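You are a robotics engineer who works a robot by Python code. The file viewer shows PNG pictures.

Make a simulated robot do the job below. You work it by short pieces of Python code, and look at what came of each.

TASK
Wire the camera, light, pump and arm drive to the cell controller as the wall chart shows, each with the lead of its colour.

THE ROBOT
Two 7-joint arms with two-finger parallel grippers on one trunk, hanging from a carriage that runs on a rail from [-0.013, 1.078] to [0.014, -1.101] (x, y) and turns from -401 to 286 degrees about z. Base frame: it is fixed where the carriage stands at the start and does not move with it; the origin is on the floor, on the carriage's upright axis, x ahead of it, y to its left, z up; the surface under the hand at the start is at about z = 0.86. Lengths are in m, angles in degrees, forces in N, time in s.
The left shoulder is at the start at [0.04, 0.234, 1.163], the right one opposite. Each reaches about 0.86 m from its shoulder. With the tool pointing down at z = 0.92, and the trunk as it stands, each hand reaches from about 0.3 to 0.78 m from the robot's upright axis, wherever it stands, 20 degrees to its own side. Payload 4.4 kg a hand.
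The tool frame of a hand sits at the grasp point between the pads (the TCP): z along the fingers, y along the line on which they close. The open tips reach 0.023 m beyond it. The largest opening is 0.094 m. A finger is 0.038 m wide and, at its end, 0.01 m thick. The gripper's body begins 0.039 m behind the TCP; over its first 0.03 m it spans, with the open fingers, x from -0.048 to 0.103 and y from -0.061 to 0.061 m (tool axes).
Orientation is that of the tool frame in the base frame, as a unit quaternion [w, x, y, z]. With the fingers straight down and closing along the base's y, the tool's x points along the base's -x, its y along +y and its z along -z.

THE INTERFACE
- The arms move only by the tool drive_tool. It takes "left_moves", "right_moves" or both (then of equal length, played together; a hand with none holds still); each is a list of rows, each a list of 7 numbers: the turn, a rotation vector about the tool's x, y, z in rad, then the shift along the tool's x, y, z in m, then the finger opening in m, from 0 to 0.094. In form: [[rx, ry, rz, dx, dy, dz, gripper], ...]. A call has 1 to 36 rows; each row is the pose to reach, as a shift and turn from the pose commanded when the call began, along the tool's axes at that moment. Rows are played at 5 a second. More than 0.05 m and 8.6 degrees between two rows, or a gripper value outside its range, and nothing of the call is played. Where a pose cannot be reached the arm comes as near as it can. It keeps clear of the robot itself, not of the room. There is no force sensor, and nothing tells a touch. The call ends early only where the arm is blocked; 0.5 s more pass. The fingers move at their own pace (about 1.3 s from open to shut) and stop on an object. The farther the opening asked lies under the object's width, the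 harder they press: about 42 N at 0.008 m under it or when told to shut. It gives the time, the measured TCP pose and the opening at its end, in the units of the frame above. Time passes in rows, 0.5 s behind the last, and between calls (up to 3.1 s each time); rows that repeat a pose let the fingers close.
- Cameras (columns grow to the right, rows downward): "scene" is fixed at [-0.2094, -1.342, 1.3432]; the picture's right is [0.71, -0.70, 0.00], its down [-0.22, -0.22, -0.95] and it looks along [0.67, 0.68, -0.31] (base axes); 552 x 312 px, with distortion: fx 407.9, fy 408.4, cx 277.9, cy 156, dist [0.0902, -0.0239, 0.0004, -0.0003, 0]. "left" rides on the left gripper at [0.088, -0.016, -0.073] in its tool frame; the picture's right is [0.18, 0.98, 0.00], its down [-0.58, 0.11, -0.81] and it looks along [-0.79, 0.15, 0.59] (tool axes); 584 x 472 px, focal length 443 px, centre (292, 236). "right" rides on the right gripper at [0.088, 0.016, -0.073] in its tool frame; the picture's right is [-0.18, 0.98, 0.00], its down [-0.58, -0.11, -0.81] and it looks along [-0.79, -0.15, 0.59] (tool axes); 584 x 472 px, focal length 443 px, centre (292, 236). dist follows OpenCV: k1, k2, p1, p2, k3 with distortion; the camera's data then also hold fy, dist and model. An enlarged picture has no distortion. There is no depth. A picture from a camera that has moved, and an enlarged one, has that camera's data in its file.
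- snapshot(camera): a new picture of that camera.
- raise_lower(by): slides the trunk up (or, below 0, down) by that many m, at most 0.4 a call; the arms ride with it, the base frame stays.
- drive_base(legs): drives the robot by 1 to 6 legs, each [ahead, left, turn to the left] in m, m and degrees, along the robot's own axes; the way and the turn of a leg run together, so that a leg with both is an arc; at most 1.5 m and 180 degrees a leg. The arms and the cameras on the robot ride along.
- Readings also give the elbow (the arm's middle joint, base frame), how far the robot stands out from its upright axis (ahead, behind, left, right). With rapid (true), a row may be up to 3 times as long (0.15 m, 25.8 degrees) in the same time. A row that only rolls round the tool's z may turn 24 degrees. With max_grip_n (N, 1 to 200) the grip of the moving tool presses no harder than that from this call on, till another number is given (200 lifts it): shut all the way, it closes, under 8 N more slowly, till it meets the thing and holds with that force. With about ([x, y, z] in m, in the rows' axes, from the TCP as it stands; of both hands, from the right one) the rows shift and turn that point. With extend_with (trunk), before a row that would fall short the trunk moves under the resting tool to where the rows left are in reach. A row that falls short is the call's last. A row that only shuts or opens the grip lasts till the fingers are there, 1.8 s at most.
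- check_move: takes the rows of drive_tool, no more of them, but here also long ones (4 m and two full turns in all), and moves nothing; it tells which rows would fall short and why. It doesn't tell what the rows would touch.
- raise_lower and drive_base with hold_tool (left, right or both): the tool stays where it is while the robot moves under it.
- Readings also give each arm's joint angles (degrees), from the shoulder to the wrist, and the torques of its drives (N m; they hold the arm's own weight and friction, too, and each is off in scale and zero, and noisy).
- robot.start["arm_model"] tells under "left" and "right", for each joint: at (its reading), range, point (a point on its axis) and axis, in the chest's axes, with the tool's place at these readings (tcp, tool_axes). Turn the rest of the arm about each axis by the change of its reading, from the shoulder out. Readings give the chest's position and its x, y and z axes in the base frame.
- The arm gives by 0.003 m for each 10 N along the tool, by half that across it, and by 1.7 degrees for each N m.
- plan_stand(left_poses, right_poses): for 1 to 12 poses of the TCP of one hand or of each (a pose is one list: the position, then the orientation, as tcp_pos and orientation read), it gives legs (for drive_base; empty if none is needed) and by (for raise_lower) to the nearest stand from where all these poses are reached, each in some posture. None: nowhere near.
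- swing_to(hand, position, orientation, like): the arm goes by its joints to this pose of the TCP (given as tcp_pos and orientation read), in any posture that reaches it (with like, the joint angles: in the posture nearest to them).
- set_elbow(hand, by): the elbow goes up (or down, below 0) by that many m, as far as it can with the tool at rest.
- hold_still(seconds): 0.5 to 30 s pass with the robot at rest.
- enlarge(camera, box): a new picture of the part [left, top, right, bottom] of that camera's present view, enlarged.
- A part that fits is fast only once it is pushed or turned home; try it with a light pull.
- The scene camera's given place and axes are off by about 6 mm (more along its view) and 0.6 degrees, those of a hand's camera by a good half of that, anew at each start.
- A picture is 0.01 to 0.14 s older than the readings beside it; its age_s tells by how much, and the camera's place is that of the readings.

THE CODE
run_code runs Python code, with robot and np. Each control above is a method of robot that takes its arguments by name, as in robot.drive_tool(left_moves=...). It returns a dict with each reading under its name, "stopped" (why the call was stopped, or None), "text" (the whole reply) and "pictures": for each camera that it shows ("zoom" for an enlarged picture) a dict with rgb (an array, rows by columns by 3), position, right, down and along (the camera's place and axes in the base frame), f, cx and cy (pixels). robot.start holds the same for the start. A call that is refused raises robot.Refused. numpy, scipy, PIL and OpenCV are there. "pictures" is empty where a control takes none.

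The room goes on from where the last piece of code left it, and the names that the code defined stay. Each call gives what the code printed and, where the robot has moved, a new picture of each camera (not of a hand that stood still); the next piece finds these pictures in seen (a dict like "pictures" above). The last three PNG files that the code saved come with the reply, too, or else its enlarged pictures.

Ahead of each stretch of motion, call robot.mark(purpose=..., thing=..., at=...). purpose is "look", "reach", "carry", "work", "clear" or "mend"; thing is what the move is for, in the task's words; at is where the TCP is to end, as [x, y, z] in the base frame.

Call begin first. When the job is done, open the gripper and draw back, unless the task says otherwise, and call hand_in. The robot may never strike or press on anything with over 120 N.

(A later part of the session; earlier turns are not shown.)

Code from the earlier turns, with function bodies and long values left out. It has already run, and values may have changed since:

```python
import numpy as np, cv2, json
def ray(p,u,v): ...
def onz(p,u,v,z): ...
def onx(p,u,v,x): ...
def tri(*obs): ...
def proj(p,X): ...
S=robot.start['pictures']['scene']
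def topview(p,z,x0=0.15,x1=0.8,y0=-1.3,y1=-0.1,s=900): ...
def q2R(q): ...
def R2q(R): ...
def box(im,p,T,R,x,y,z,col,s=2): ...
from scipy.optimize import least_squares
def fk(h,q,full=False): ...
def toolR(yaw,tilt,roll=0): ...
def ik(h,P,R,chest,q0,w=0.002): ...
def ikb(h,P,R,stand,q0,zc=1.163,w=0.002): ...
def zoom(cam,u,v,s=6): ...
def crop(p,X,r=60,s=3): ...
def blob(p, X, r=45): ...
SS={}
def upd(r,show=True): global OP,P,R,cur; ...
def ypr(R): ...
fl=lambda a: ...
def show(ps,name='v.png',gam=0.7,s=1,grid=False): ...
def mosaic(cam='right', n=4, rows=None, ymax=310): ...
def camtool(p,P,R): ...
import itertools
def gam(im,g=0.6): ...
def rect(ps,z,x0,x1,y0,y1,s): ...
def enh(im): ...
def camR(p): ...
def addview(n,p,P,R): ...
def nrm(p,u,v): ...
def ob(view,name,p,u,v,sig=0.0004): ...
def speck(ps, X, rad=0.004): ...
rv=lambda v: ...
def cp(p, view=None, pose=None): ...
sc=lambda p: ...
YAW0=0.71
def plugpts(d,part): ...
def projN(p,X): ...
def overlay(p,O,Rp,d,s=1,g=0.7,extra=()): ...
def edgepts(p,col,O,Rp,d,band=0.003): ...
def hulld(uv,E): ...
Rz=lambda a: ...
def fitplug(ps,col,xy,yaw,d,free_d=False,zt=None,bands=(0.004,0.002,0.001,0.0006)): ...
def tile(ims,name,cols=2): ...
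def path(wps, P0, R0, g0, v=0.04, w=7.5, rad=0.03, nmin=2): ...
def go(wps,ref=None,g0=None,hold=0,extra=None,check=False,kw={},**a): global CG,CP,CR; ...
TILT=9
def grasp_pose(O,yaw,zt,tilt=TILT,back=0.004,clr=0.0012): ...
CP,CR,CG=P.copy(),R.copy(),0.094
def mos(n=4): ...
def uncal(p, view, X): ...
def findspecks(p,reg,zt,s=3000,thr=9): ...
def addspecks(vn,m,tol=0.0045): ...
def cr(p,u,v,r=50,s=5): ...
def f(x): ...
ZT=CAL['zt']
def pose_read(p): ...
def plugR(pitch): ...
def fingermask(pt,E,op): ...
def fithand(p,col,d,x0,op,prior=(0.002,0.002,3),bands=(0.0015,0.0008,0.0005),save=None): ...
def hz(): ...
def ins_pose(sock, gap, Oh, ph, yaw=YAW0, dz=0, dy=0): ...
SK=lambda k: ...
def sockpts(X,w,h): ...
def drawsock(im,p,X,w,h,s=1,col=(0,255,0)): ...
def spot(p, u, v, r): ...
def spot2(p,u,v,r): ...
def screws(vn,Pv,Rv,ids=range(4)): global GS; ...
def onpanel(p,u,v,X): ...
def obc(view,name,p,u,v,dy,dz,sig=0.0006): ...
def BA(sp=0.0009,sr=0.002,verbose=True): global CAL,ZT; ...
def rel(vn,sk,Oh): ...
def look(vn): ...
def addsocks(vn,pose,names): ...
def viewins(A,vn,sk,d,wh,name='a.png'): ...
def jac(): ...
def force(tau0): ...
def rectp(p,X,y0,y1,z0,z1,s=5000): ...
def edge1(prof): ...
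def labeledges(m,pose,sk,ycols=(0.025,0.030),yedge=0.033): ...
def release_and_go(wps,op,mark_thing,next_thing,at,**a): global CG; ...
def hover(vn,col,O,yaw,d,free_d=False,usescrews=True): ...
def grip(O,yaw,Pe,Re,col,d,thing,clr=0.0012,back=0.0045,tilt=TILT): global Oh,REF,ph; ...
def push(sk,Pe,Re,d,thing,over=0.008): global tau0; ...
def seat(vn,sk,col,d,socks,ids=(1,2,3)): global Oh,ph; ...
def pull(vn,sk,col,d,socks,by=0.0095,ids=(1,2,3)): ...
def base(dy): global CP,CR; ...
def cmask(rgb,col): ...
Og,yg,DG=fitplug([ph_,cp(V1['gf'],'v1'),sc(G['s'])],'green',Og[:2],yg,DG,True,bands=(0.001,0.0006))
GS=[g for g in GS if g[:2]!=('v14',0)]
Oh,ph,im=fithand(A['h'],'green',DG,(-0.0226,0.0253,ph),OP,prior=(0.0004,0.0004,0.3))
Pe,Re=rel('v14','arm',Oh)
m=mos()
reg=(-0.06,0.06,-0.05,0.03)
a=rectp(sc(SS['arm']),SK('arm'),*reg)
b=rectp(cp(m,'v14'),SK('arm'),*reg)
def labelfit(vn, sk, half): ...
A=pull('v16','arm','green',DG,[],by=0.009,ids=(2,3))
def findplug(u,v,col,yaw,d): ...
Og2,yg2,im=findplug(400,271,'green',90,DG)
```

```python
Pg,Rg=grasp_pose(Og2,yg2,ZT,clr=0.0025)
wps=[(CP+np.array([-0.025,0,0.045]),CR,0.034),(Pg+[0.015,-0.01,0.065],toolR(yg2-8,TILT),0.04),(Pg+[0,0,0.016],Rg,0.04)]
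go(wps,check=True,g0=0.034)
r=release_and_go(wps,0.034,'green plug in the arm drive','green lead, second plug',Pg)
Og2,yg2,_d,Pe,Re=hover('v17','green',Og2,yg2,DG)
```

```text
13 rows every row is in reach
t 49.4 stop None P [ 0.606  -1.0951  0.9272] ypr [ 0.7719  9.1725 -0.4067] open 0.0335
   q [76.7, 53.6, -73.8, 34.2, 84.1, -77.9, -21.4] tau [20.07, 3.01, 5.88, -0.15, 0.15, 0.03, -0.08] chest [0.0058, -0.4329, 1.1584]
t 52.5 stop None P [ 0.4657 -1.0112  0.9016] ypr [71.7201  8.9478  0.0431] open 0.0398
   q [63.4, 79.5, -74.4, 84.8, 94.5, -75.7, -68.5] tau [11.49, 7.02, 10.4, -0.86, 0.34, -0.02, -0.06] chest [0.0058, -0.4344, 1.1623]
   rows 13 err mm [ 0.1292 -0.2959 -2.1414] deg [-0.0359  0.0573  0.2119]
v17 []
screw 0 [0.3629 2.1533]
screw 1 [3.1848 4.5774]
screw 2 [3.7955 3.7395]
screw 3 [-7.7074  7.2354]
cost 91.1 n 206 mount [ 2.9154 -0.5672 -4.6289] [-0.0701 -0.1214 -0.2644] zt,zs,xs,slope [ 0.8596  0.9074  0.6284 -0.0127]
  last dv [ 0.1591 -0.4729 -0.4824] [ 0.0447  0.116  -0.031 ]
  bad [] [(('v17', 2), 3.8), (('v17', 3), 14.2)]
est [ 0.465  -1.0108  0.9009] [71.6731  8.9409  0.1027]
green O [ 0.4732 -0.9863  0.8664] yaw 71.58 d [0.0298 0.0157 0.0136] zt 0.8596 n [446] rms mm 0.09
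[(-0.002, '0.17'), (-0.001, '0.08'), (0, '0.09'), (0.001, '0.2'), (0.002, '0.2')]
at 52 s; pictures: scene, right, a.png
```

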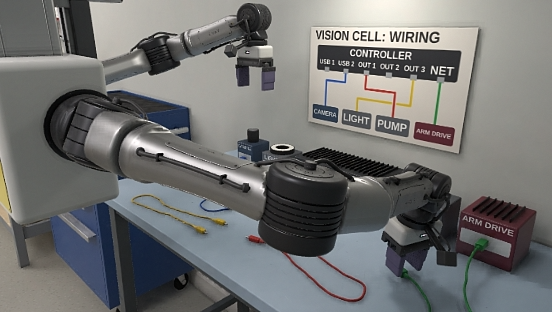

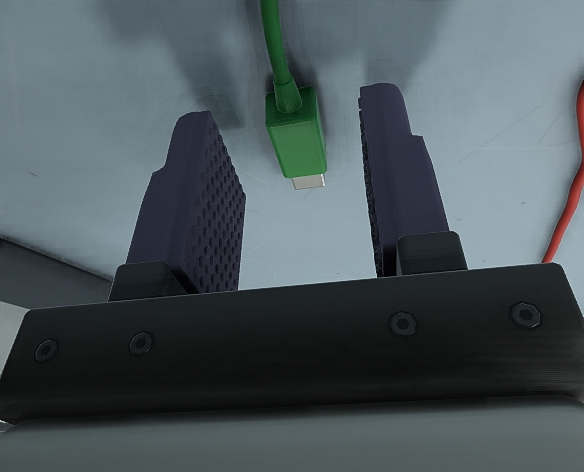

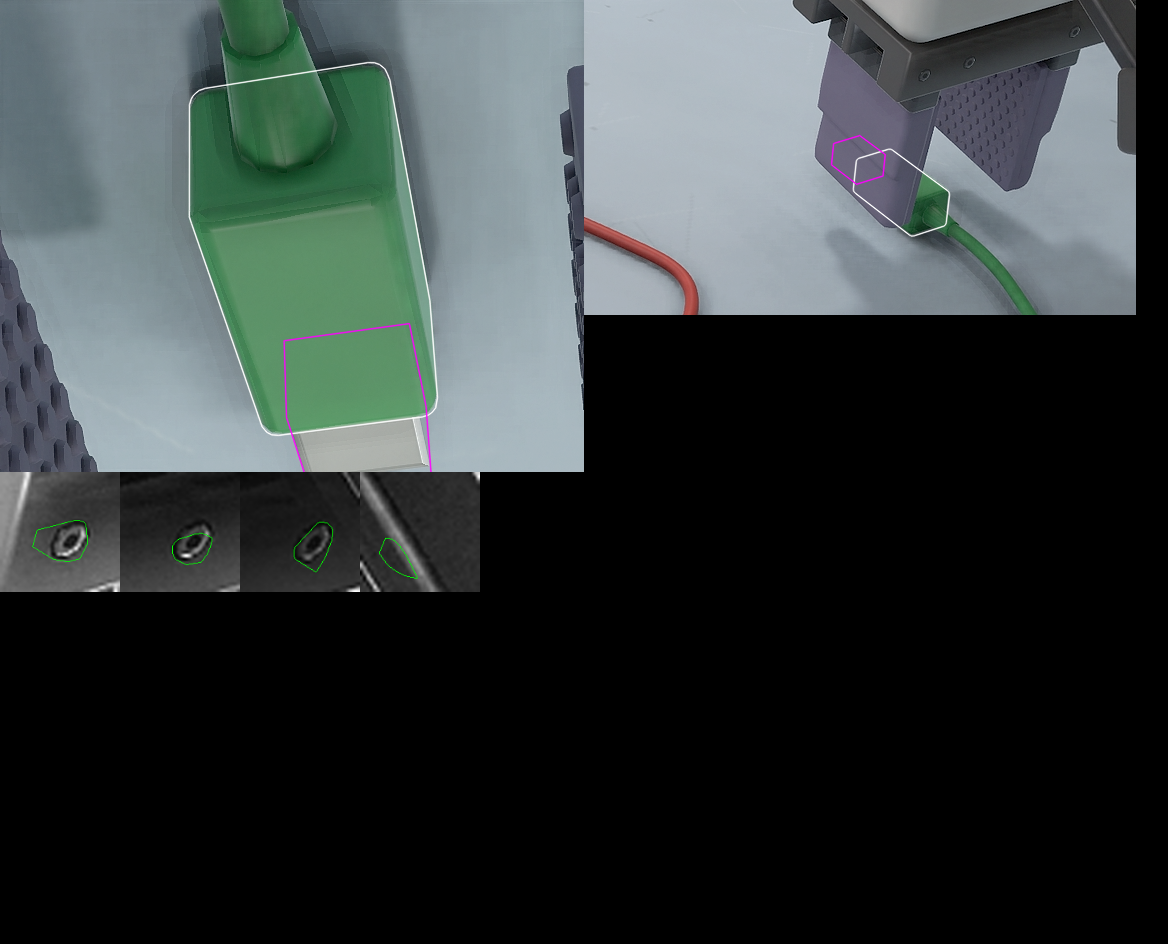

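```python
GS=[g for g in GS if g[0]!='v17'];BA();Pe,Re=CAL['T']['v17'];print(Pe)
ph_=cp(robot.enlarge(camera='right',box=[218,70,364,188])['pictures']['zoom'],'v17')
Og2,yg2,_=fitplug([ph_],'green',Og2[:2],yg2,DG,bands=(0.002,0.001,0.0006))
im=grip(Og2,yg2,Pe,Re,'green',DG,'green lead, second plug',clr=0.0025)
assert 0.013<OP<0.0165
Pi,Ri=ins_pose(SK('net'),0.021,Oh,ph)
wps=[(CP+[0.003,0.01,0.04],CR,0),(np.array([0.535,-0.835,0.935]),toolR(12,ph),0),(Pi+[-0.012,0,0.001],Ri,0),(Pi,Ri,0)]
go(wps,check=True)
robot.mark(purpose='carry',thing='green lead, second plug, to NET',at=fl(Pi))
r=go(wps,v=0.035,rad=0.02)
A=look('v18');ims=screws('v18',*A['pose']);addsocks('v18',A['pose'],['o3','o2'])
tile([im,gam(A['h']['rgb']),cr(A['k'],300,330,120,2),np.hstack(ims)],'a.png')
```

```text
cost 46.7 n 198 mount [ 2.865  -0.5887 -4.6444] [-0.0474 -0.1156 -0.2667] zt,zs,xs,slope [ 0.8596  0.9073  0.6285 -0.0126]
  last dv [ 0.  0. -0.] [-0. -0. -0.]
  bad [] []
[ 0.4648 -1.0103  0.9014]
green O [ 0.4733 -0.9853  0.8664] yaw 71.78 d [0.0298 0.0157 0.0136] zt 0.8596 n [447] rms mm 0.06
t 54.0 stop None P [ 0.4661 -1.0132  0.8885] ypr [71.7201  8.9478  0.0431] open 0.0148
   q [67.9, 79.1, -81.2, 83.7, 95.7, -73.5, -69.3] tau [11.21, 5.33, 10.87, -0.88, 0.21, 0.05, -0.02] chest [0.0056, -0.4354, 1.1584]
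   rows 4 err mm [ 1.2007 -2.3821  0.7586] deg [-0.036   0.0573 -0.0598]
expected [-0.0234  0.0007  0.0258]
in hand O [-0.0234  0.0001  0.0262] pitch 9.03 sd [0.2931 0.2501 0.2684 0.1235] n 148 tip [-0.0362  0.0001  0.0282]
13 rows every row is in reach
t 56.9 stop None P [ 0.5835 -0.818   0.9306] ypr [ 0.2195  8.9466 -0.1321] open 0.0148
   q [73.1, 57.1, -77.2, 90.4, 76.1, -81.2, 32.5] tau [18.74, 3.44, 10.73, 0.33, -0.22, 0.12, -0.09] chest [0.0053, -0.4343, 1.1629]
   rows 13 err mm [ 1.727  -1.4317  1.1637] deg [-0.1328  0.086  -0.4906]
screw 0 [-1.282  10.0234]
screw 1 [-0.6505  3.6429]
screw 2 [-5.7804  5.7764]
screw 3 [ 2.5477 -0.6368]
o3 [17.3149 -7.9596]
o2 [19.4985 -8.4227]
at 57 s; pictures: scene, right, a.png
```

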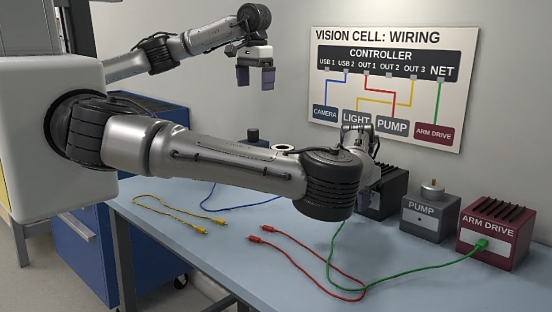

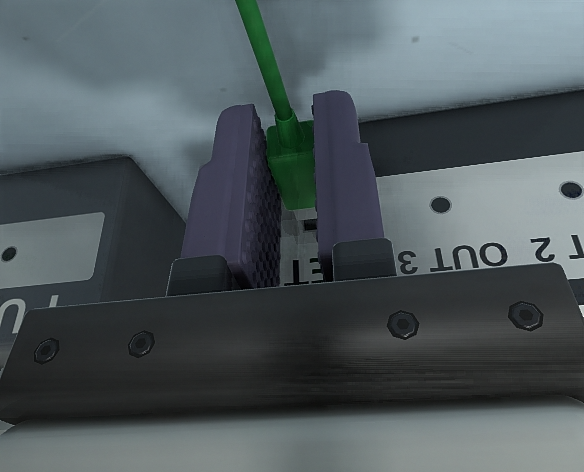

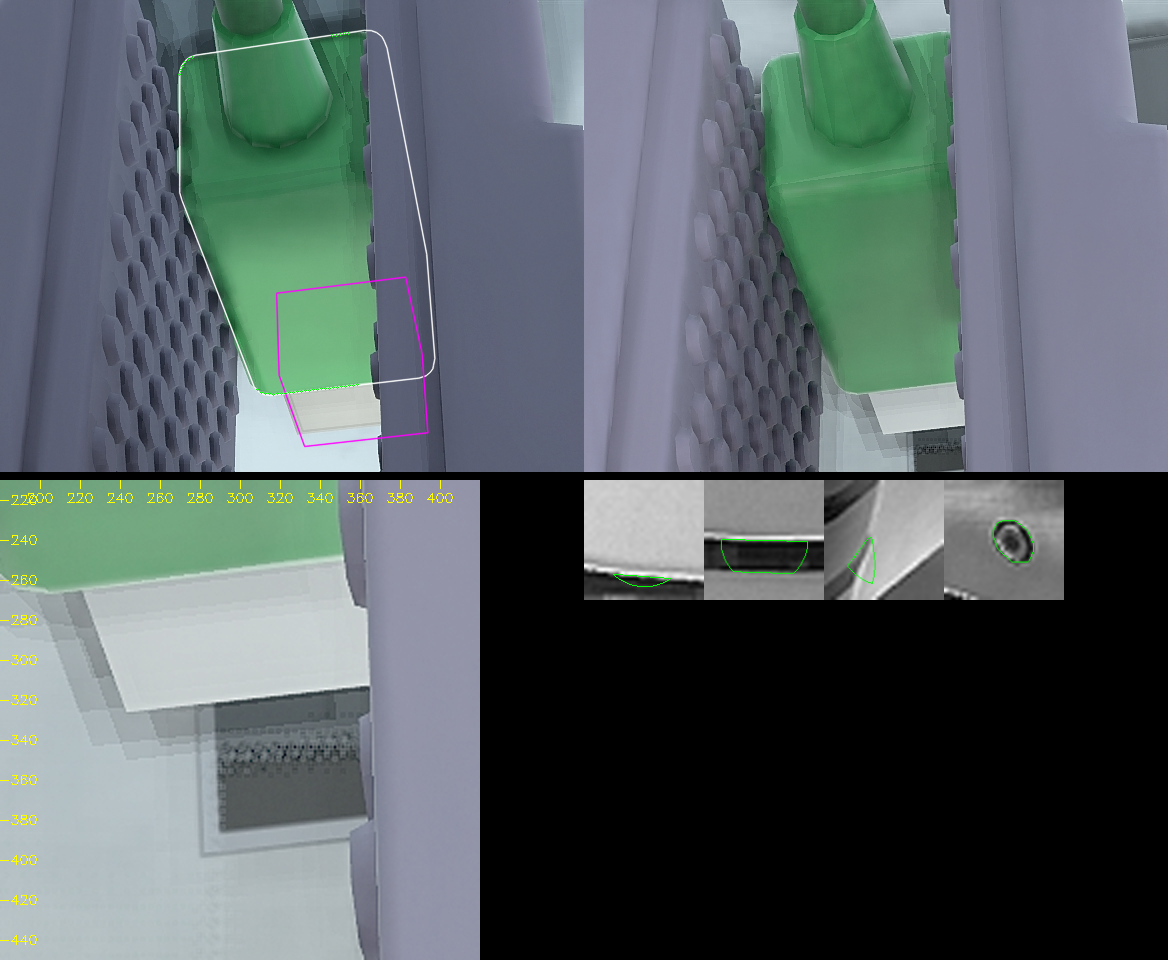

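```python
GS=[g for g in GS if g[0]!='v18' or g[1]==3]
obc('v18','net',A['k'],290,386,-0.00645,0.0045)
p=zoom('right',20,254,4);c=blob(cp(p,pose=A['pose']),SK('pump'),70);print(c,proj(cp(p,pose=A['pose']),SK('pump')))
if c is not None:ob('v18','pump',p,*c,0.0007)
BA()
Oh,ph,im=fithand(A['h'],'green',DG,(Oh[0],Oh[2],ph),OP,prior=(0.0004,0.0004,0.3))
Pe,Re=rel('v18','net',Oh)
viewins(A,'v18','net',DG,(0.0129,0.009))
show([zoom('scene',345,280,4)],'b.png',0.8,2)
```

```text
[ 36.0956 237.009 ] [ 18.6366 243.3945]
cost 47.5 n 208 mount [ 2.8761 -0.5792 -4.6441] [-0.0519 -0.1183 -0.2734] zt,zs,xs,slope [ 0.8596  0.9073  0.6285 -0.0128]
  last dv [-0.7412 -0.5317 -0.226 ] [-0.0252 -0.0115 -0.0255]
  bad [] []
in hand O [-0.0235  0.0001  0.0264] pitch 9.19 sd [0.27   0.227  0.287  0.1159] n 149 tip [-0.0363  0.0001  0.0284]
plug face - socket mm [-20.0652  -1.8967   0.6977] sd [0.3543 0.1397 0.2682] ypr [ 0.286   8.9602 -0.1851]
at 57 s; pictures: a.png, b.png
```

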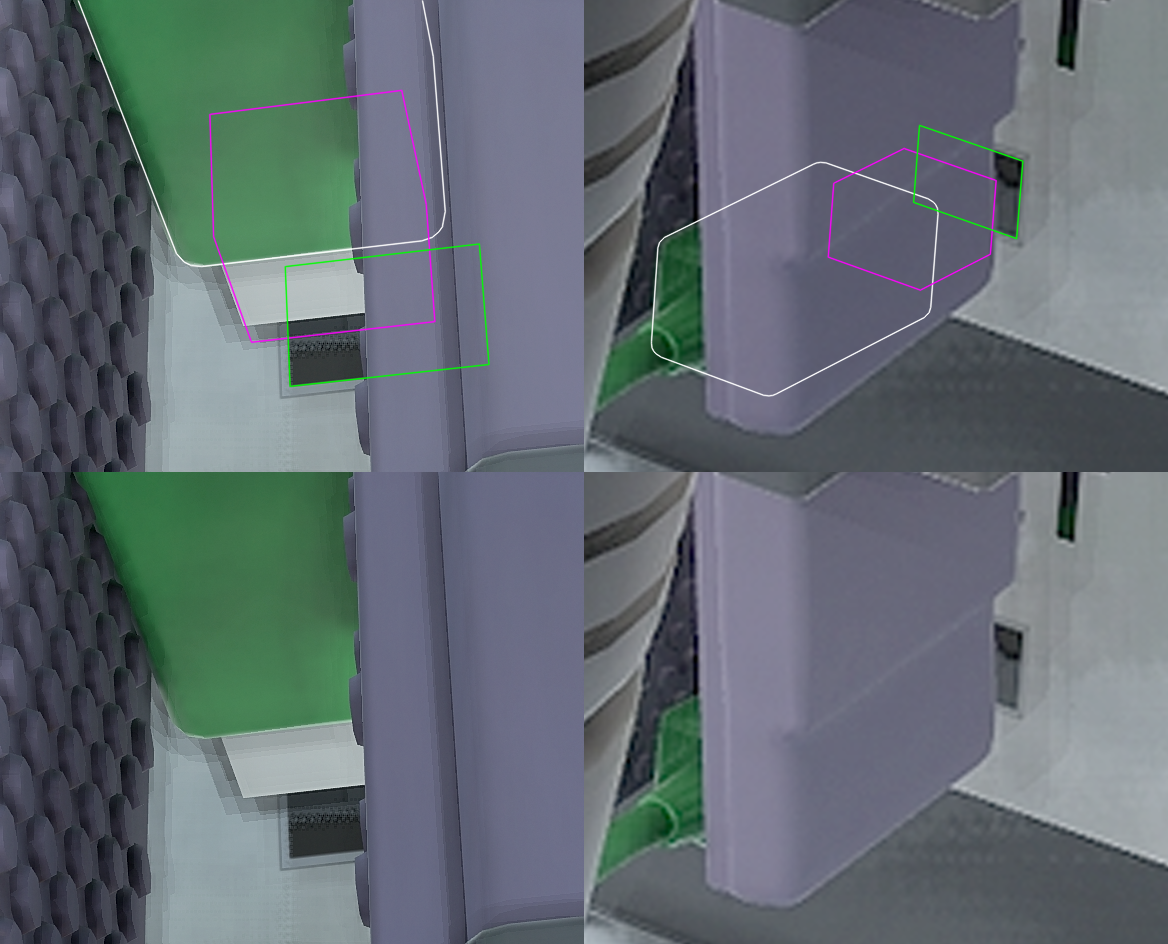

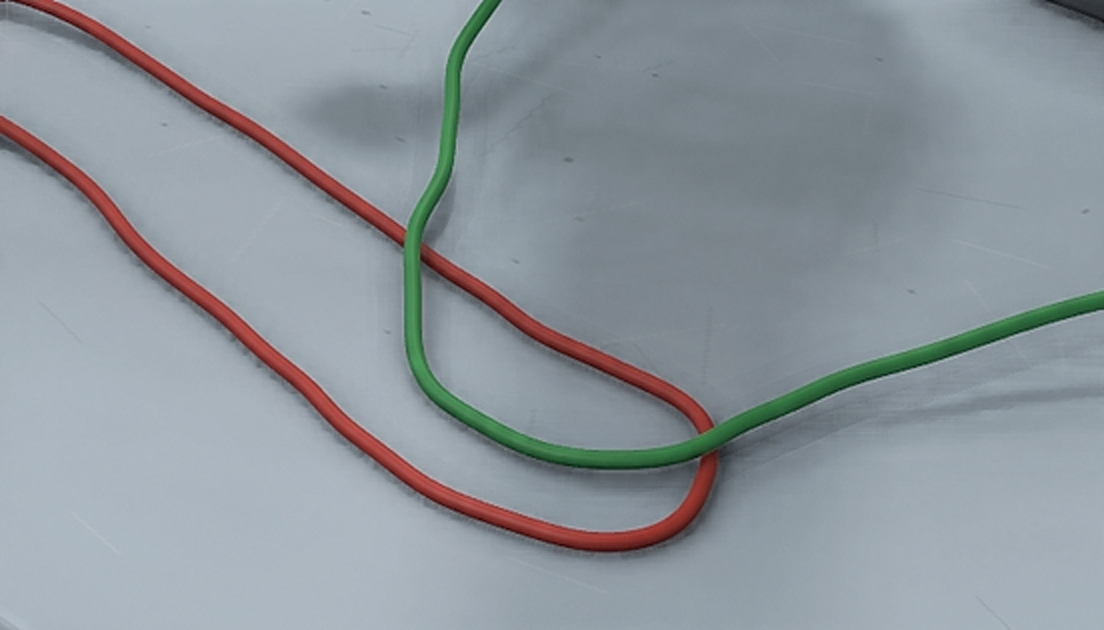

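```python
push('net',Pe,Re,DG,'green plug into NET')
A=seat('v19','net','green',DG,['o3','o2'],ids=())
viewins(A,'v19','net',DG,(0.0129,0.009))
```

```text
t 59.0 stop None P [ 0.6028 -0.8163  0.9296] ypr [0.8086 8.6044 0.0541] open 0.0148
   q [73.8, 53.5, -76.7, 84.5, 76.3, -81.4, 29.4] tau [20.31, -0.19, 11.63, -2.15, -2.23, 2.21, -0.01] chest [0.003, -0.4347, 1.163]
   rows 10 err mm [-7.8145 -0.139   0.0546] deg [0.0463 0.5885 0.0989]
force est [17.2 -2.4 -5.2] dtau [ 1.57 -3.63  0.9  -2.48 -2.01  2.09  0.08]
o3 [ 2.809  -1.6884]
cost 47.5 n 210 mount [ 2.8739 -0.5782 -4.6443] [-0.0512 -0.1192 -0.2733] zt,zs,xs,slope [ 0.8596  0.9073  0.6285 -0.0128]
  last dv [ 0.0881 -0.1979  0.0623] [-0.0005 -0.001  -0.0026]
  bad [] []
in hand O [-0.0234  0.0001  0.0261] pitch 9.07 sd [0.2635 0.2234 0.2733 0.1169] n 149 tip [-0.0362  0.0001  0.0282]
plug face - socket mm [0.1628 0.2827 0.1602] sd [0.8191 0.279  0.5712] ypr [0.8109 8.6355 0.0141]
at 59 s; pictures: scene, right, a.png
```

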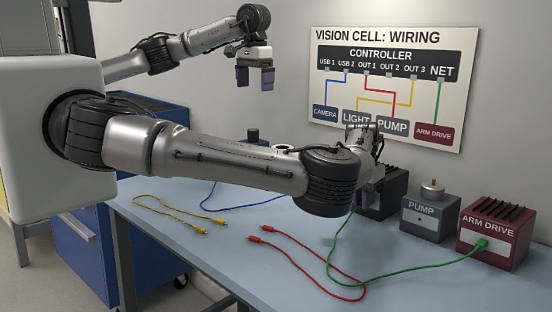

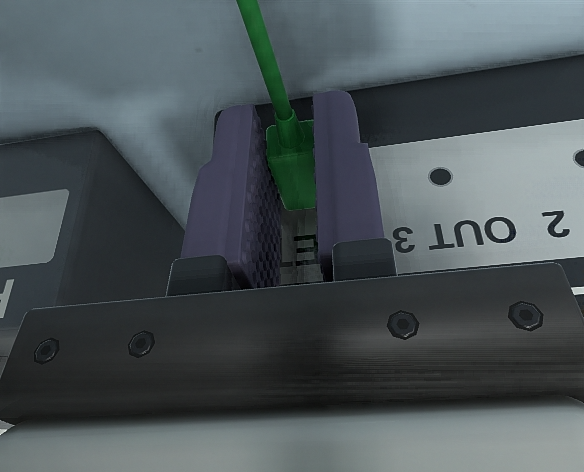

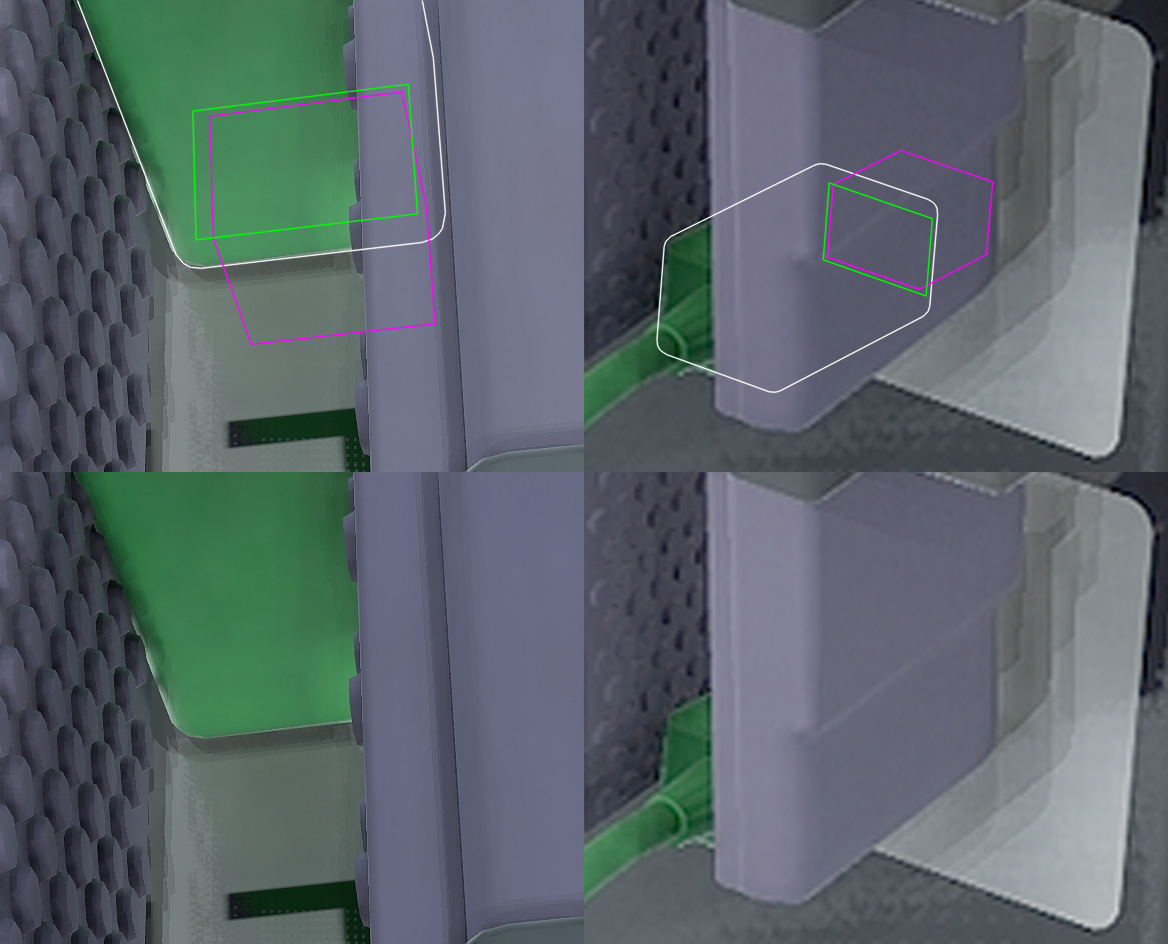

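```python
A=pull('v20','net','green',DG,['o3'],by=0.010,ids=())
DR=[0.0297,0.0117,0.0117,0.0095,0.0055,0.0055,1]
pc=sc(zoom('scene',262,234))
Or,yr,DR=fitplug([pc],'red',[0.392,-0.668],104,DR,True,bands=(0.006,0.004,0.002,0.001))
Or2,yr2,D2=fitplug([pc],'red',[0.335,-0.685],104,DR,True,bands=(0.006,0.004,0.002,0.001))
tile([overlay(pc,Or,Rz(yr),DR,2),overlay(pc,Or2,Rz(yr2),DR,2)],'a.png',1)
```

```text
t 60.0 stop None P [ 0.6025 -0.8163  0.9292] ypr [0.8085 9.404  0.0484] open 0.0148
   q [73.3, 54.3, -76.6, 85.8, 75.8, -80.8, 30.0] tau [18.01, 1.91, 9.97, 0.95, 0.42, 0.13, -0.06] chest [0.0056, -0.4339, 1.1623]
   rows 4 err mm [ 1.8847 -0.0151 -0.3454] deg [ 0.0512 -0.211   0.0984]
force est [-1.3  2.7 -1.3] dtau [-0.73 -1.53 -0.76  0.62  0.64  0.01  0.03]
o3 [0.4585 1.0706]
cost 47.6 n 212 mount [ 2.8748 -0.5785 -4.6441] [-0.0515 -0.119  -0.2735] zt,zs,xs,slope [ 0.8596  0.9073  0.6285 -0.0128]
  last dv [-0.0405 -0.0248 -0.0721] [-0.0011  0.0008  0.0003]
  bad [] []
in hand O [-0.0234  0.0001  0.0261] pitch 9.06 sd [0.2436 0.2083 0.2511 0.1129] n 151 tip [-0.0362  0.0001  0.0282]
plug face - socket mm [ 0.4645  0.3922 -0.1175] sd [0.8257 0.2779 0.5598] ypr [ 0.7458  9.444  -0.002 ]
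red O [ 0.3928 -0.6719  0.8648] yaw 106.08 d [0.0277 0.0106 0.0104] zt 0.8596 n [72] rms mm 0.16
red O [ 0.3351 -0.6884  0.8648] yaw 105.81 d [0.0274 0.0106 0.0104] zt 0.8596 n [75] rms mm 0.15
at 60 s; pictures: scene, a.png
```

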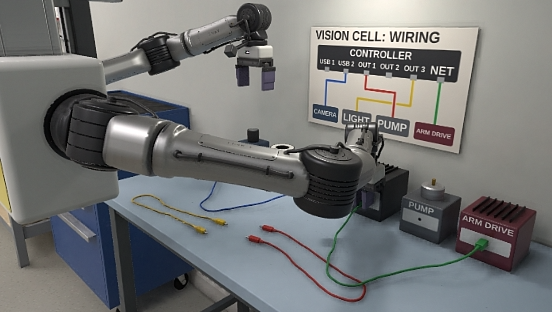

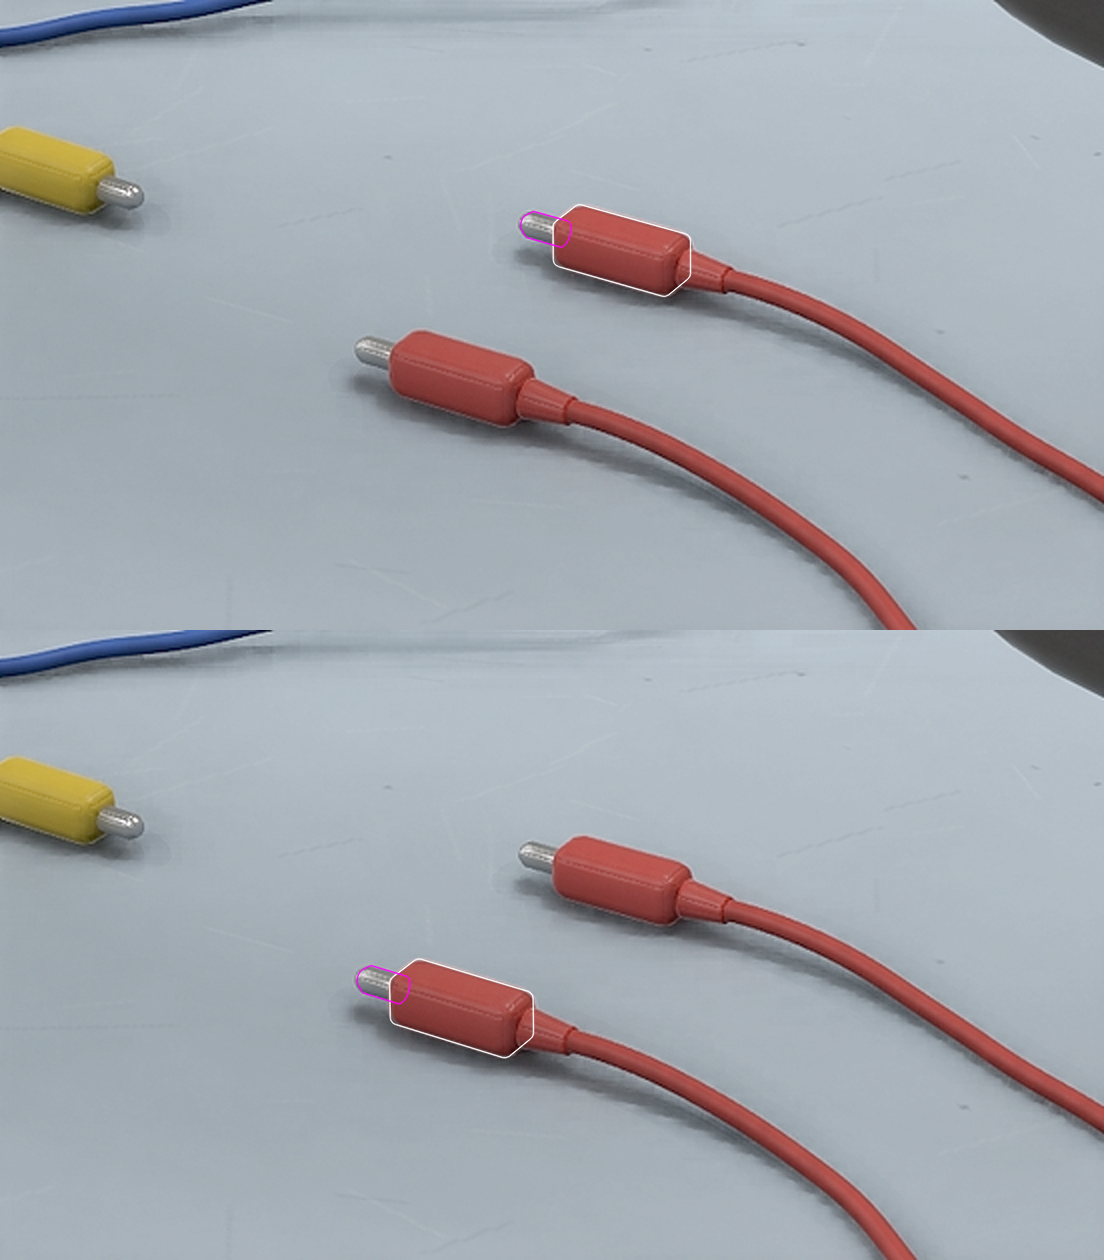

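```python
def plugpts(d,part):
    L,W,H,l,w,h=d[:6]
    if part=='body':
        r=0.003 if len(d)>6 else 0.0015;c=np.array(list(itertools.product((-L+r,-r),(-W/2+r,W/2-r),(-H/2+r,H/2-r))))
        s=np.array([v for v in itertools.product((-1,-.5,0,.5,1),repeat=3) if any(v)]);s=s/np.linalg.norm(s,axis=1)[:,None]*r
        return (c[:,None]+s[None]).reshape(-1,3)
    if len(d)>6:
        a=np.linspace(0,2*np.pi,24,endpoint=False)
        return np.array([[x,w/2*k*np.cos(t),w/2*k*np.sin(t)] for t in a for x,k in [(0,1)]+[(l-w/2+w/2*np.sin(b),np.cos(b)) for b in (0,.4,.8,1.2,1.5)]])
    return np.array(list(itertools.product((0,l),(-w/2,w/2),(-h/2,h/2))))
SR=pc;DR=[0.029,0.0115,0.0115,0.0095,0.0055,0.0055,1]
Or,yr,DR=fitplug([pc],'red',Or[:2],yr,DR,True,bands=(0.002,0.001))
Pg,Rg=grasp_pose(Or,yr,ZT)
wps=[(CP+np.array([-0.025,0,0.045]),CR,0.03),(Pg+[0.02,-0.012,0.07],toolR(yr-10,TILT),0.036),(Pg+[0,0,0.015],Rg,0.036)]
go(wps,check=True,g0=0.03)
r=release_and_go(wps,0.03,'green plug in NET','red lead, first plug',Pg)
Or,yr,_d,Pe,Re=hover('v21','red',Or,yr,DR,usescrews=False)
ph_=cp(robot.enlarge(camera='right',box=[218,70,364,188])['pictures']['zoom'],'v21')
Or,yr,DR=fitplug([ph_,SR],'red',Or[:2],yr,DR,True,bands=(0.002,0.001,0.0006))
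tile([overlay(ph_,Or,Rz(yr),DR),overlay(SR,Or,Rz(yr),DR)],'a.png')
```

```text
red O [ 0.3921 -0.672   0.8652] yaw 106.01 d [0.0291 0.0114 0.0113] zt 0.8596 n [73] rms mm 0.13
17 rows every row is in reach
t 60.8 stop None P [ 0.6013 -0.8161  0.9279] ypr [0.6944 9.404  0.0578] open 0.0297
   q [73.2, 54.4, -76.6, 86.0, 75.7, -80.7, 30.2] tau [19.33, 2.8, 10.92, -0.13, 0.04, 0.07, -0.09] chest [0.0055, -0.4337, 1.1623]
t 64.8 stop None P [ 0.3997 -0.6989  0.9019] ypr [106.2319   9.0893  -0.0668] open 0.0357
   q [69.5, 64.3, -83.5, 125.6, 82.2, -78.9, -45.8] tau [14.01, 3.18, 9.69, 0.3, 0.26, -0.08, 0.0] chest [0.005, -0.4346, 1.1583]
   rows 17 err mm [ 0.3378 -1.5826  0.4164] deg [ 0.1044 -0.0393  0.2218]
v21 [('t122', [-0.8, -1.3]), ('t116', [0.2, -1.0])]
cost 47.8 n 216 mount [ 2.8989 -0.5716 -4.6479] [-0.0589 -0.122  -0.2689] zt,zs,xs,slope [ 0.8596  0.9073  0.6285 -0.0128]
  last dv [ 0.1584 -0.1991 -0.0275] [ 0.0018  0.0209 -0.0197]
  bad [] []
est [ 0.4002 -0.6985  0.9012] [106.166    9.1112  -0.1477]
red O [ 0.3915 -0.6722  0.8652] yaw 106.15 d [0.0291 0.0114 0.0113] zt 0.8596 n [326] rms mm 0.18
[(-0.002, '0.17'), (-0.001, '0.16'), (0, '0.18'), (0.001, '0.23'), (0.002, '0.29')]
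red O [ 0.3915 -0.6726  0.8656] yaw 106.38 d [0.0293 0.0111 0.0113] zt 0.8599 n [326, 74] rms mm 0.14
at 65 s; pictures: scene, right, a.png
```

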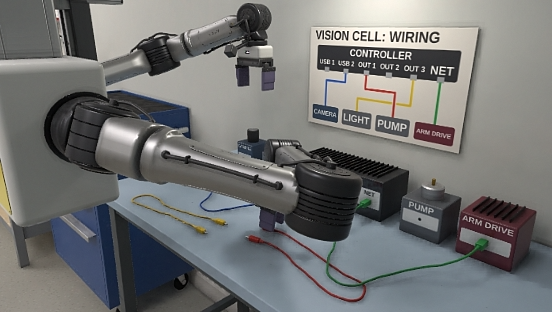

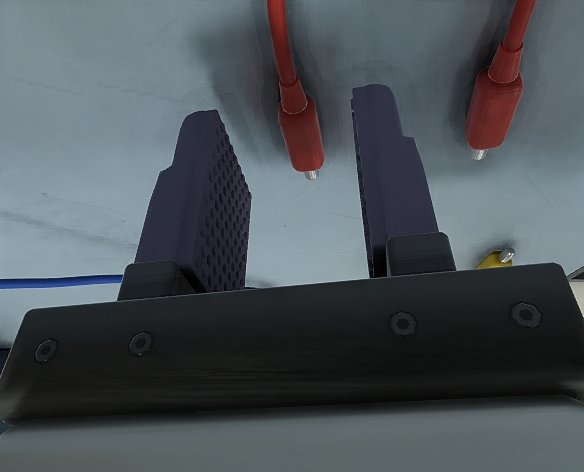

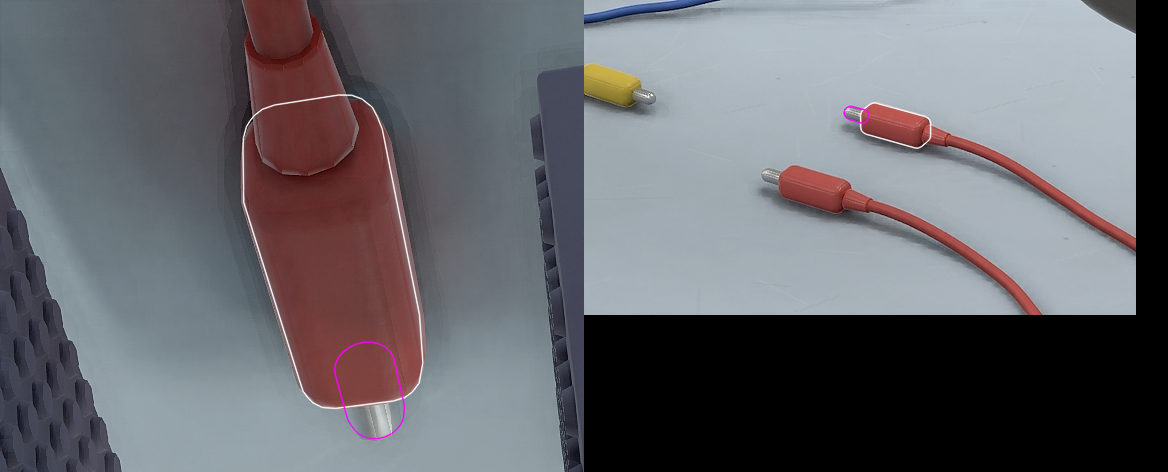

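```python
im=grip(Or,yr,Pe,Re,'red',DR,'red lead, first plug',clr=0.0011)
tile([im],'a.png',1)
assert 0.009<OP<0.0125
Pi,Ri=ins_pose(SK('pump'),0.018,Oh,ph)
wps=[(CP+[-0.005,0.0,0.06],CR,0),(np.array([0.375,-0.72,1.10]),toolR(98,ph),0)]
go(wps,check=True)
robot.mark(purpose='carry',thing='red lead, first plug, to the pump',at=fl(Pi))
r=go(wps,v=0.035)
show([robot.enlarge(camera='scene',box=[200,160,470,312])['pictures']['zoom']],'b.png',0.8,2)
```

```text
t 66.2 stop None P [ 0.3992 -0.6998  0.8852] ypr [106.5518   9.0855  -0.0921] open 0.0107
   q [67.9, 64.0, -84.2, 124.8, 80.5, -77.6, -46.5] tau [13.63, 3.48, 9.09, 0.74, 0.11, 0.05, 0.02] chest [0.005, -0.4346, 1.1583]
   rows 4 err mm [ 0.0864 -1.4081 -1.1978] deg [ 0.1081 -0.0641  0.1702]
expected [-0.0233 -0.0001  0.0244]
in hand O [-0.0232  0.0001  0.0245] pitch 9.04 sd [0.3912 0.3336 0.2997 0.1434] n 48 tip [-0.0326  0.0001  0.026 ]
7 rows every row is in reach
t 68.2 stop None P [ 0.3743 -0.7187  1.0997] ypr [98.3867  8.7911  0.1686] open 0.0107
   q [89.9, 68.5, -69.9, 129.6, 108.4, -98.2, -34.4] tau [12.16, -0.55, 8.97, -2.45, 0.19, 0.02, -0.03] chest [0.0046, -0.4357, 1.1557]
   rows 8 err mm [-0.7  1.3 -0.3] deg [-0.2667  0.132   0.3871]
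at 68 s; pictures: scene, right, a.png, b.png
```

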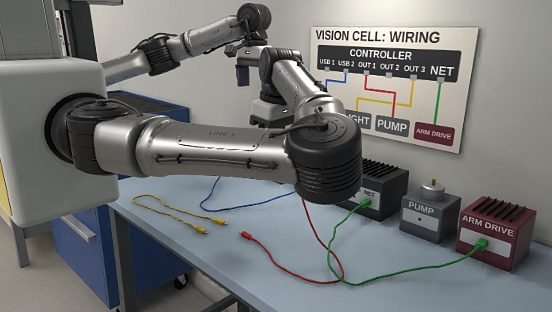

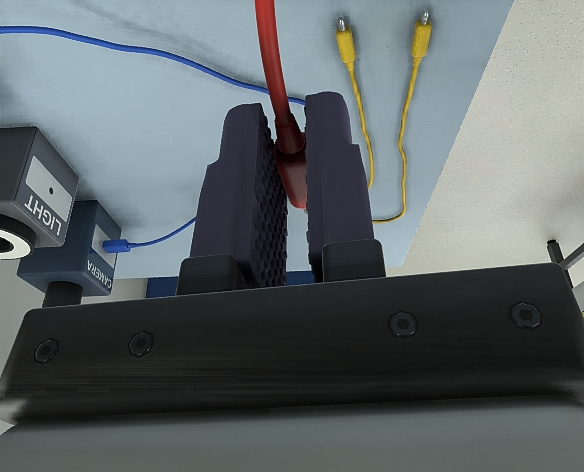

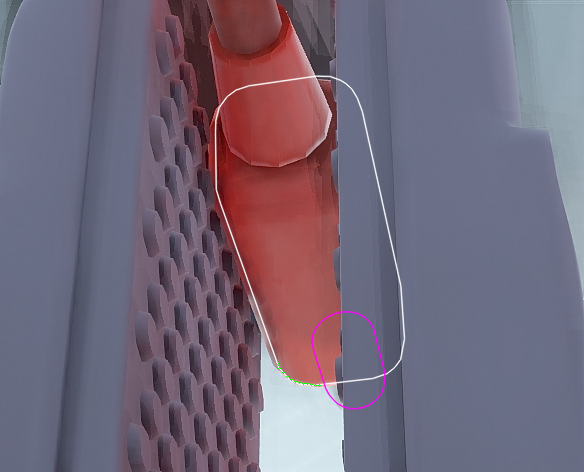

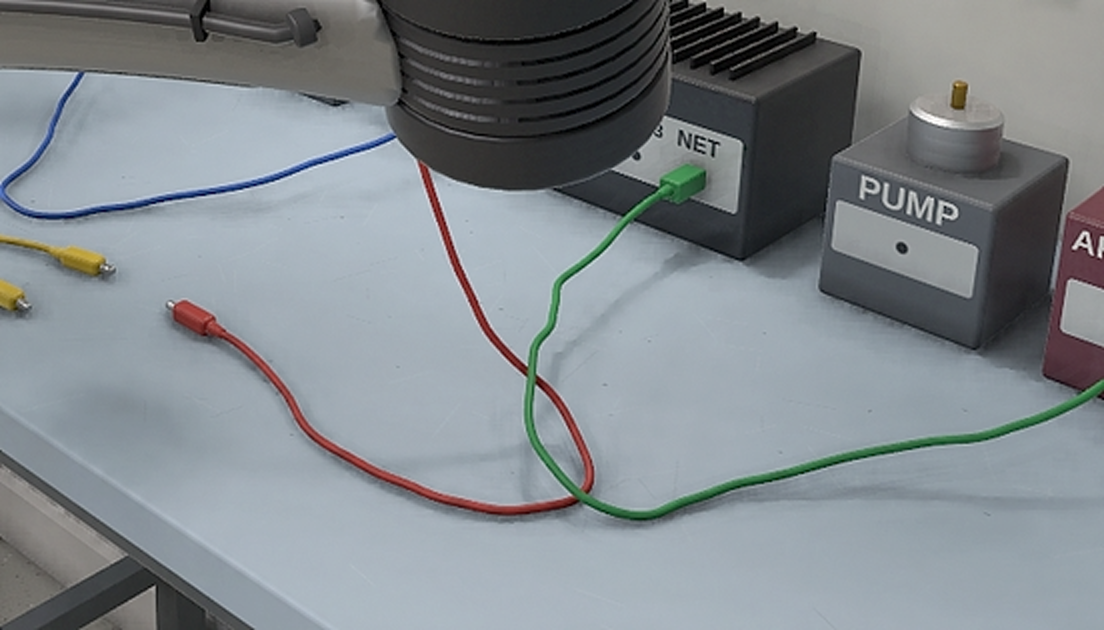

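```python
wps=[(np.array([0.365,-0.665,1.17]),toolR(90,ph),0)]
go(wps,check=True)
r=go(wps,v=0.03)
show([robot.enlarge(camera='scene',box=[200,160,470,312])['pictures']['zoom']],'b.png',0.8,2)
```

```text
4 rows every row is in reach
t 70.7 stop None P [ 0.3651 -0.6647  1.1696] ypr [90.174   8.7603  0.1492] open 0.0107
   q [98.8, 58.4, -66.4, 128.2, 116.5, -102.3, -14.2] tau [14.19, -1.87, 8.37, -2.76, 0.1, 0.18, 0.03] chest [0.0045, -0.4358, 1.1557]
   rows 5 err mm [ 0.1  0.3 -0.4] deg [-0.2762  0.1488  0.1743]
at 71 s; pictures: scene, right, b.png
```

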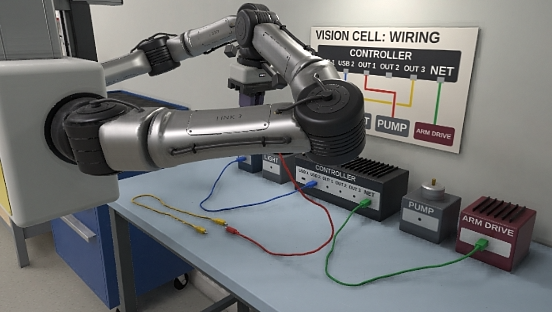

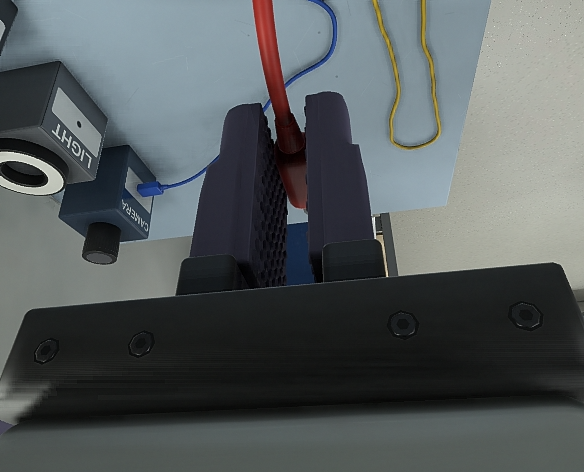

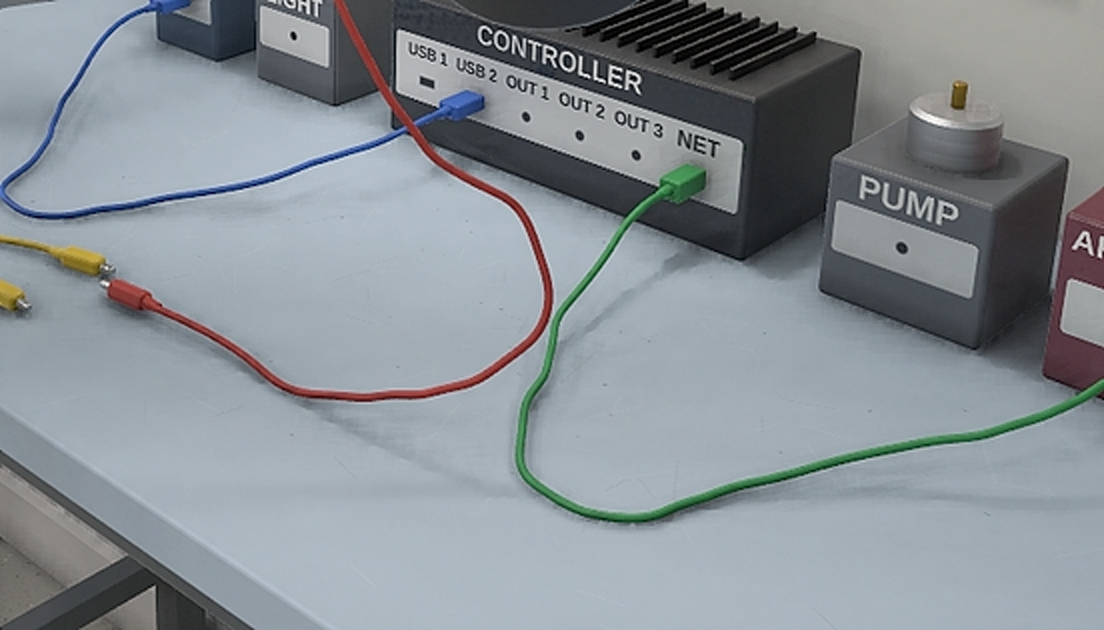

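```python
Pi,Ri=ins_pose(SK('pump'),0.018,Oh,ph)
wps=[(np.array([0.47,-0.87,1.14]),toolR(40,ph),0),(np.array([0.535,-0.952,0.99]),toolR(5,ph),0),(Pi+[-0.022,0,0.003],Ri,0),(Pi,Ri,0)]
go(wps,check=True)
r=go(wps,v=0.04,rad=0.025)
A=look('v22');ims=screws('v22',*A['pose'])
tile([gam(REF['rgb']),gam(A['h']['rgb']),cr(A['k'],300,290,120,2),np.hstack(ims)],'a.png')
```

```text
16 rows every row is in reach
t 74.9 stop None P [ 0.5874 -0.9528  0.926 ] ypr [ 0.6679  8.8309 -0.2814] open 0.0107
   q [77.3, 63.0, -82.2, 75.0, 83.3, -76.6, 11.4] tau [17.92, 3.16, 10.45, -0.61, -0.06, 0.05, 0.03] chest [0.0046, -0.4336, 1.1551]
   rows 16 err mm [ 0.343   1.133  -1.8499] deg [-0.2839  0.202  -0.0426]
screw 0 [-2.4736  3.305 ]
screw 1 [-3.4558  1.9153]
screw 2 [-4.0831  1.699 ]
screw 3 [-4.3225  1.5596]
at 75 s; pictures: scene, right, a.png
```

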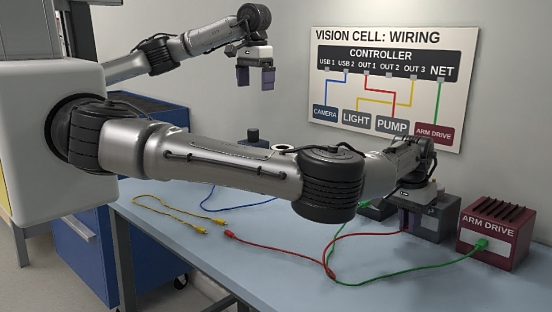

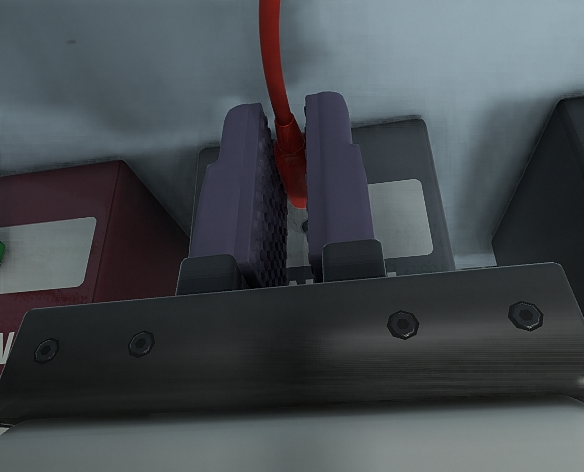

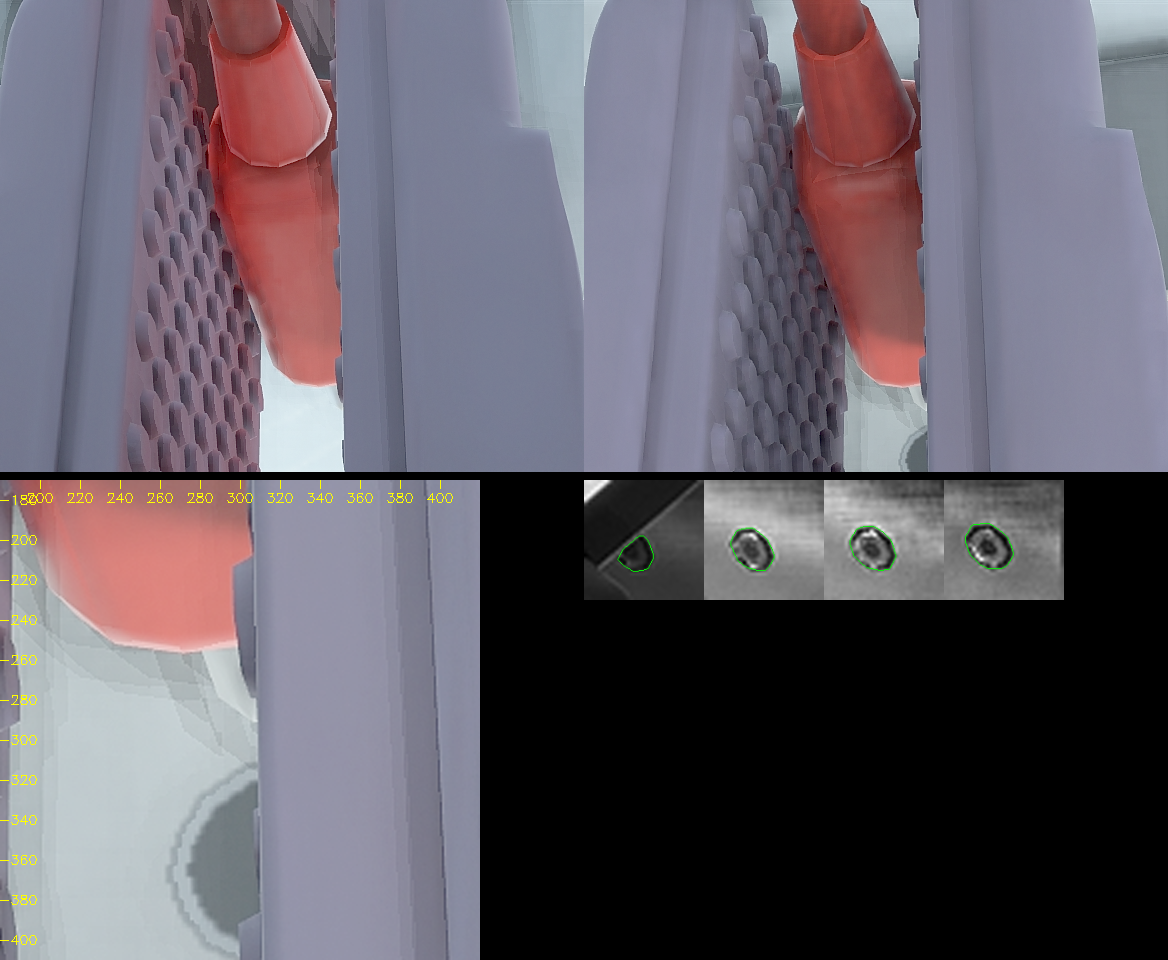

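```python
GS=[g for g in GS if g[:2]!=('v22',0)]
def halfwidth(sk):
    g=rectp(sc(SS[sk]),SK(sk),-0.06,0.06,-0.05,0.03).astype('f4').mean(2);pr=g[100:125].mean(0)
    hi=pr[290:310].mean();i=300
    while pr[i]>hi-45:i-=1
    j=300
    while pr[j]>hi-45:j+=1
    L=0.06-(i-8+edge1(pr[i-8:i+9]))/5000;Rr=0.06-(j-8+edge1(pr[j-8:j+9]))/5000;print(sk,'label',L,Rr);return (L-Rr)/2
HW={k:halfwidth(k) for k in('pump','light')}
def rim(vn,sk,A,pts):
    pc=cp(A['k'],vn);Y=np.array([onpanel(pc,u,v,SK(sk))[1:] for u,v in pts])
    s=least_squares(lambda c:np.linalg.norm(Y-c,axis=1)-0.00335,Y.mean(0)+[0.002,0],x_scale=.001);print('rim centre mm',s.x*1000,s.fun*1000)
    obc(vn,sk,pc,*proj(pc,SK(sk)+Rz(YAW0)@[0,*s.x]),0,0,0.0007)
BA(verbose=False)
rim('v22','pump',A,[(274.5,366),(278,346),(287,331.5),(303,321.5),(280,387),(294,402)])
labelfit('v22','pump',HW['pump']);BA()
DR=[0.0297,0.0117,0.0117,0.0095,0.0055,0.0055,1]
Oh,ph,im=fithand(A['h'],'red',DR,(Oh[0],Oh[2],ph),OP,prior=(0.0004,0.0004,0.3))
Pe,Re=rel('v22','pump',Oh)
viewins(A,'v22','pump',DR,(0.0067,0.0067))
tile([im,robot.enlarge(camera='scene',box=[200,180,434,312])['pictures']['zoom']['rgb']],'b.png')
```

```text
pump label 0.04278674309370176 -0.04336500908763444
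light label 0.03760450414381053 -0.03863353829576083
rim centre mm [ 0.0173 -0.0162] [-0.0747 -0.0054  0.0789 -0.007  -0.0175  0.0697]
label left/top/bot mm [ 42.9   16.08 -15.89]
cost 48.6 n 230 mount [ 2.9159 -0.5844 -4.661 ] [-0.0601 -0.1121 -0.2681] zt,zs,xs,slope [ 0.8596  0.9073  0.6286 -0.0129]
  last dv [-0.3691  0.1904  0.0085] [ 0.0446 -0.0123  0.0218]
  bad [] []
in hand O [-0.0232  0.0004  0.0246] pitch 9.03 sd [0.3164 0.2721 0.2996 0.1594] n 45 tip [-0.0325  0.0004  0.0261]
plug face - socket mm [-18.1232   2.1177  -1.9349] sd [0.4141 0.1285 0.2859] ypr [ 0.7127  8.8432 -0.32  ]
at 75 s; pictures: a.png, b.png
```

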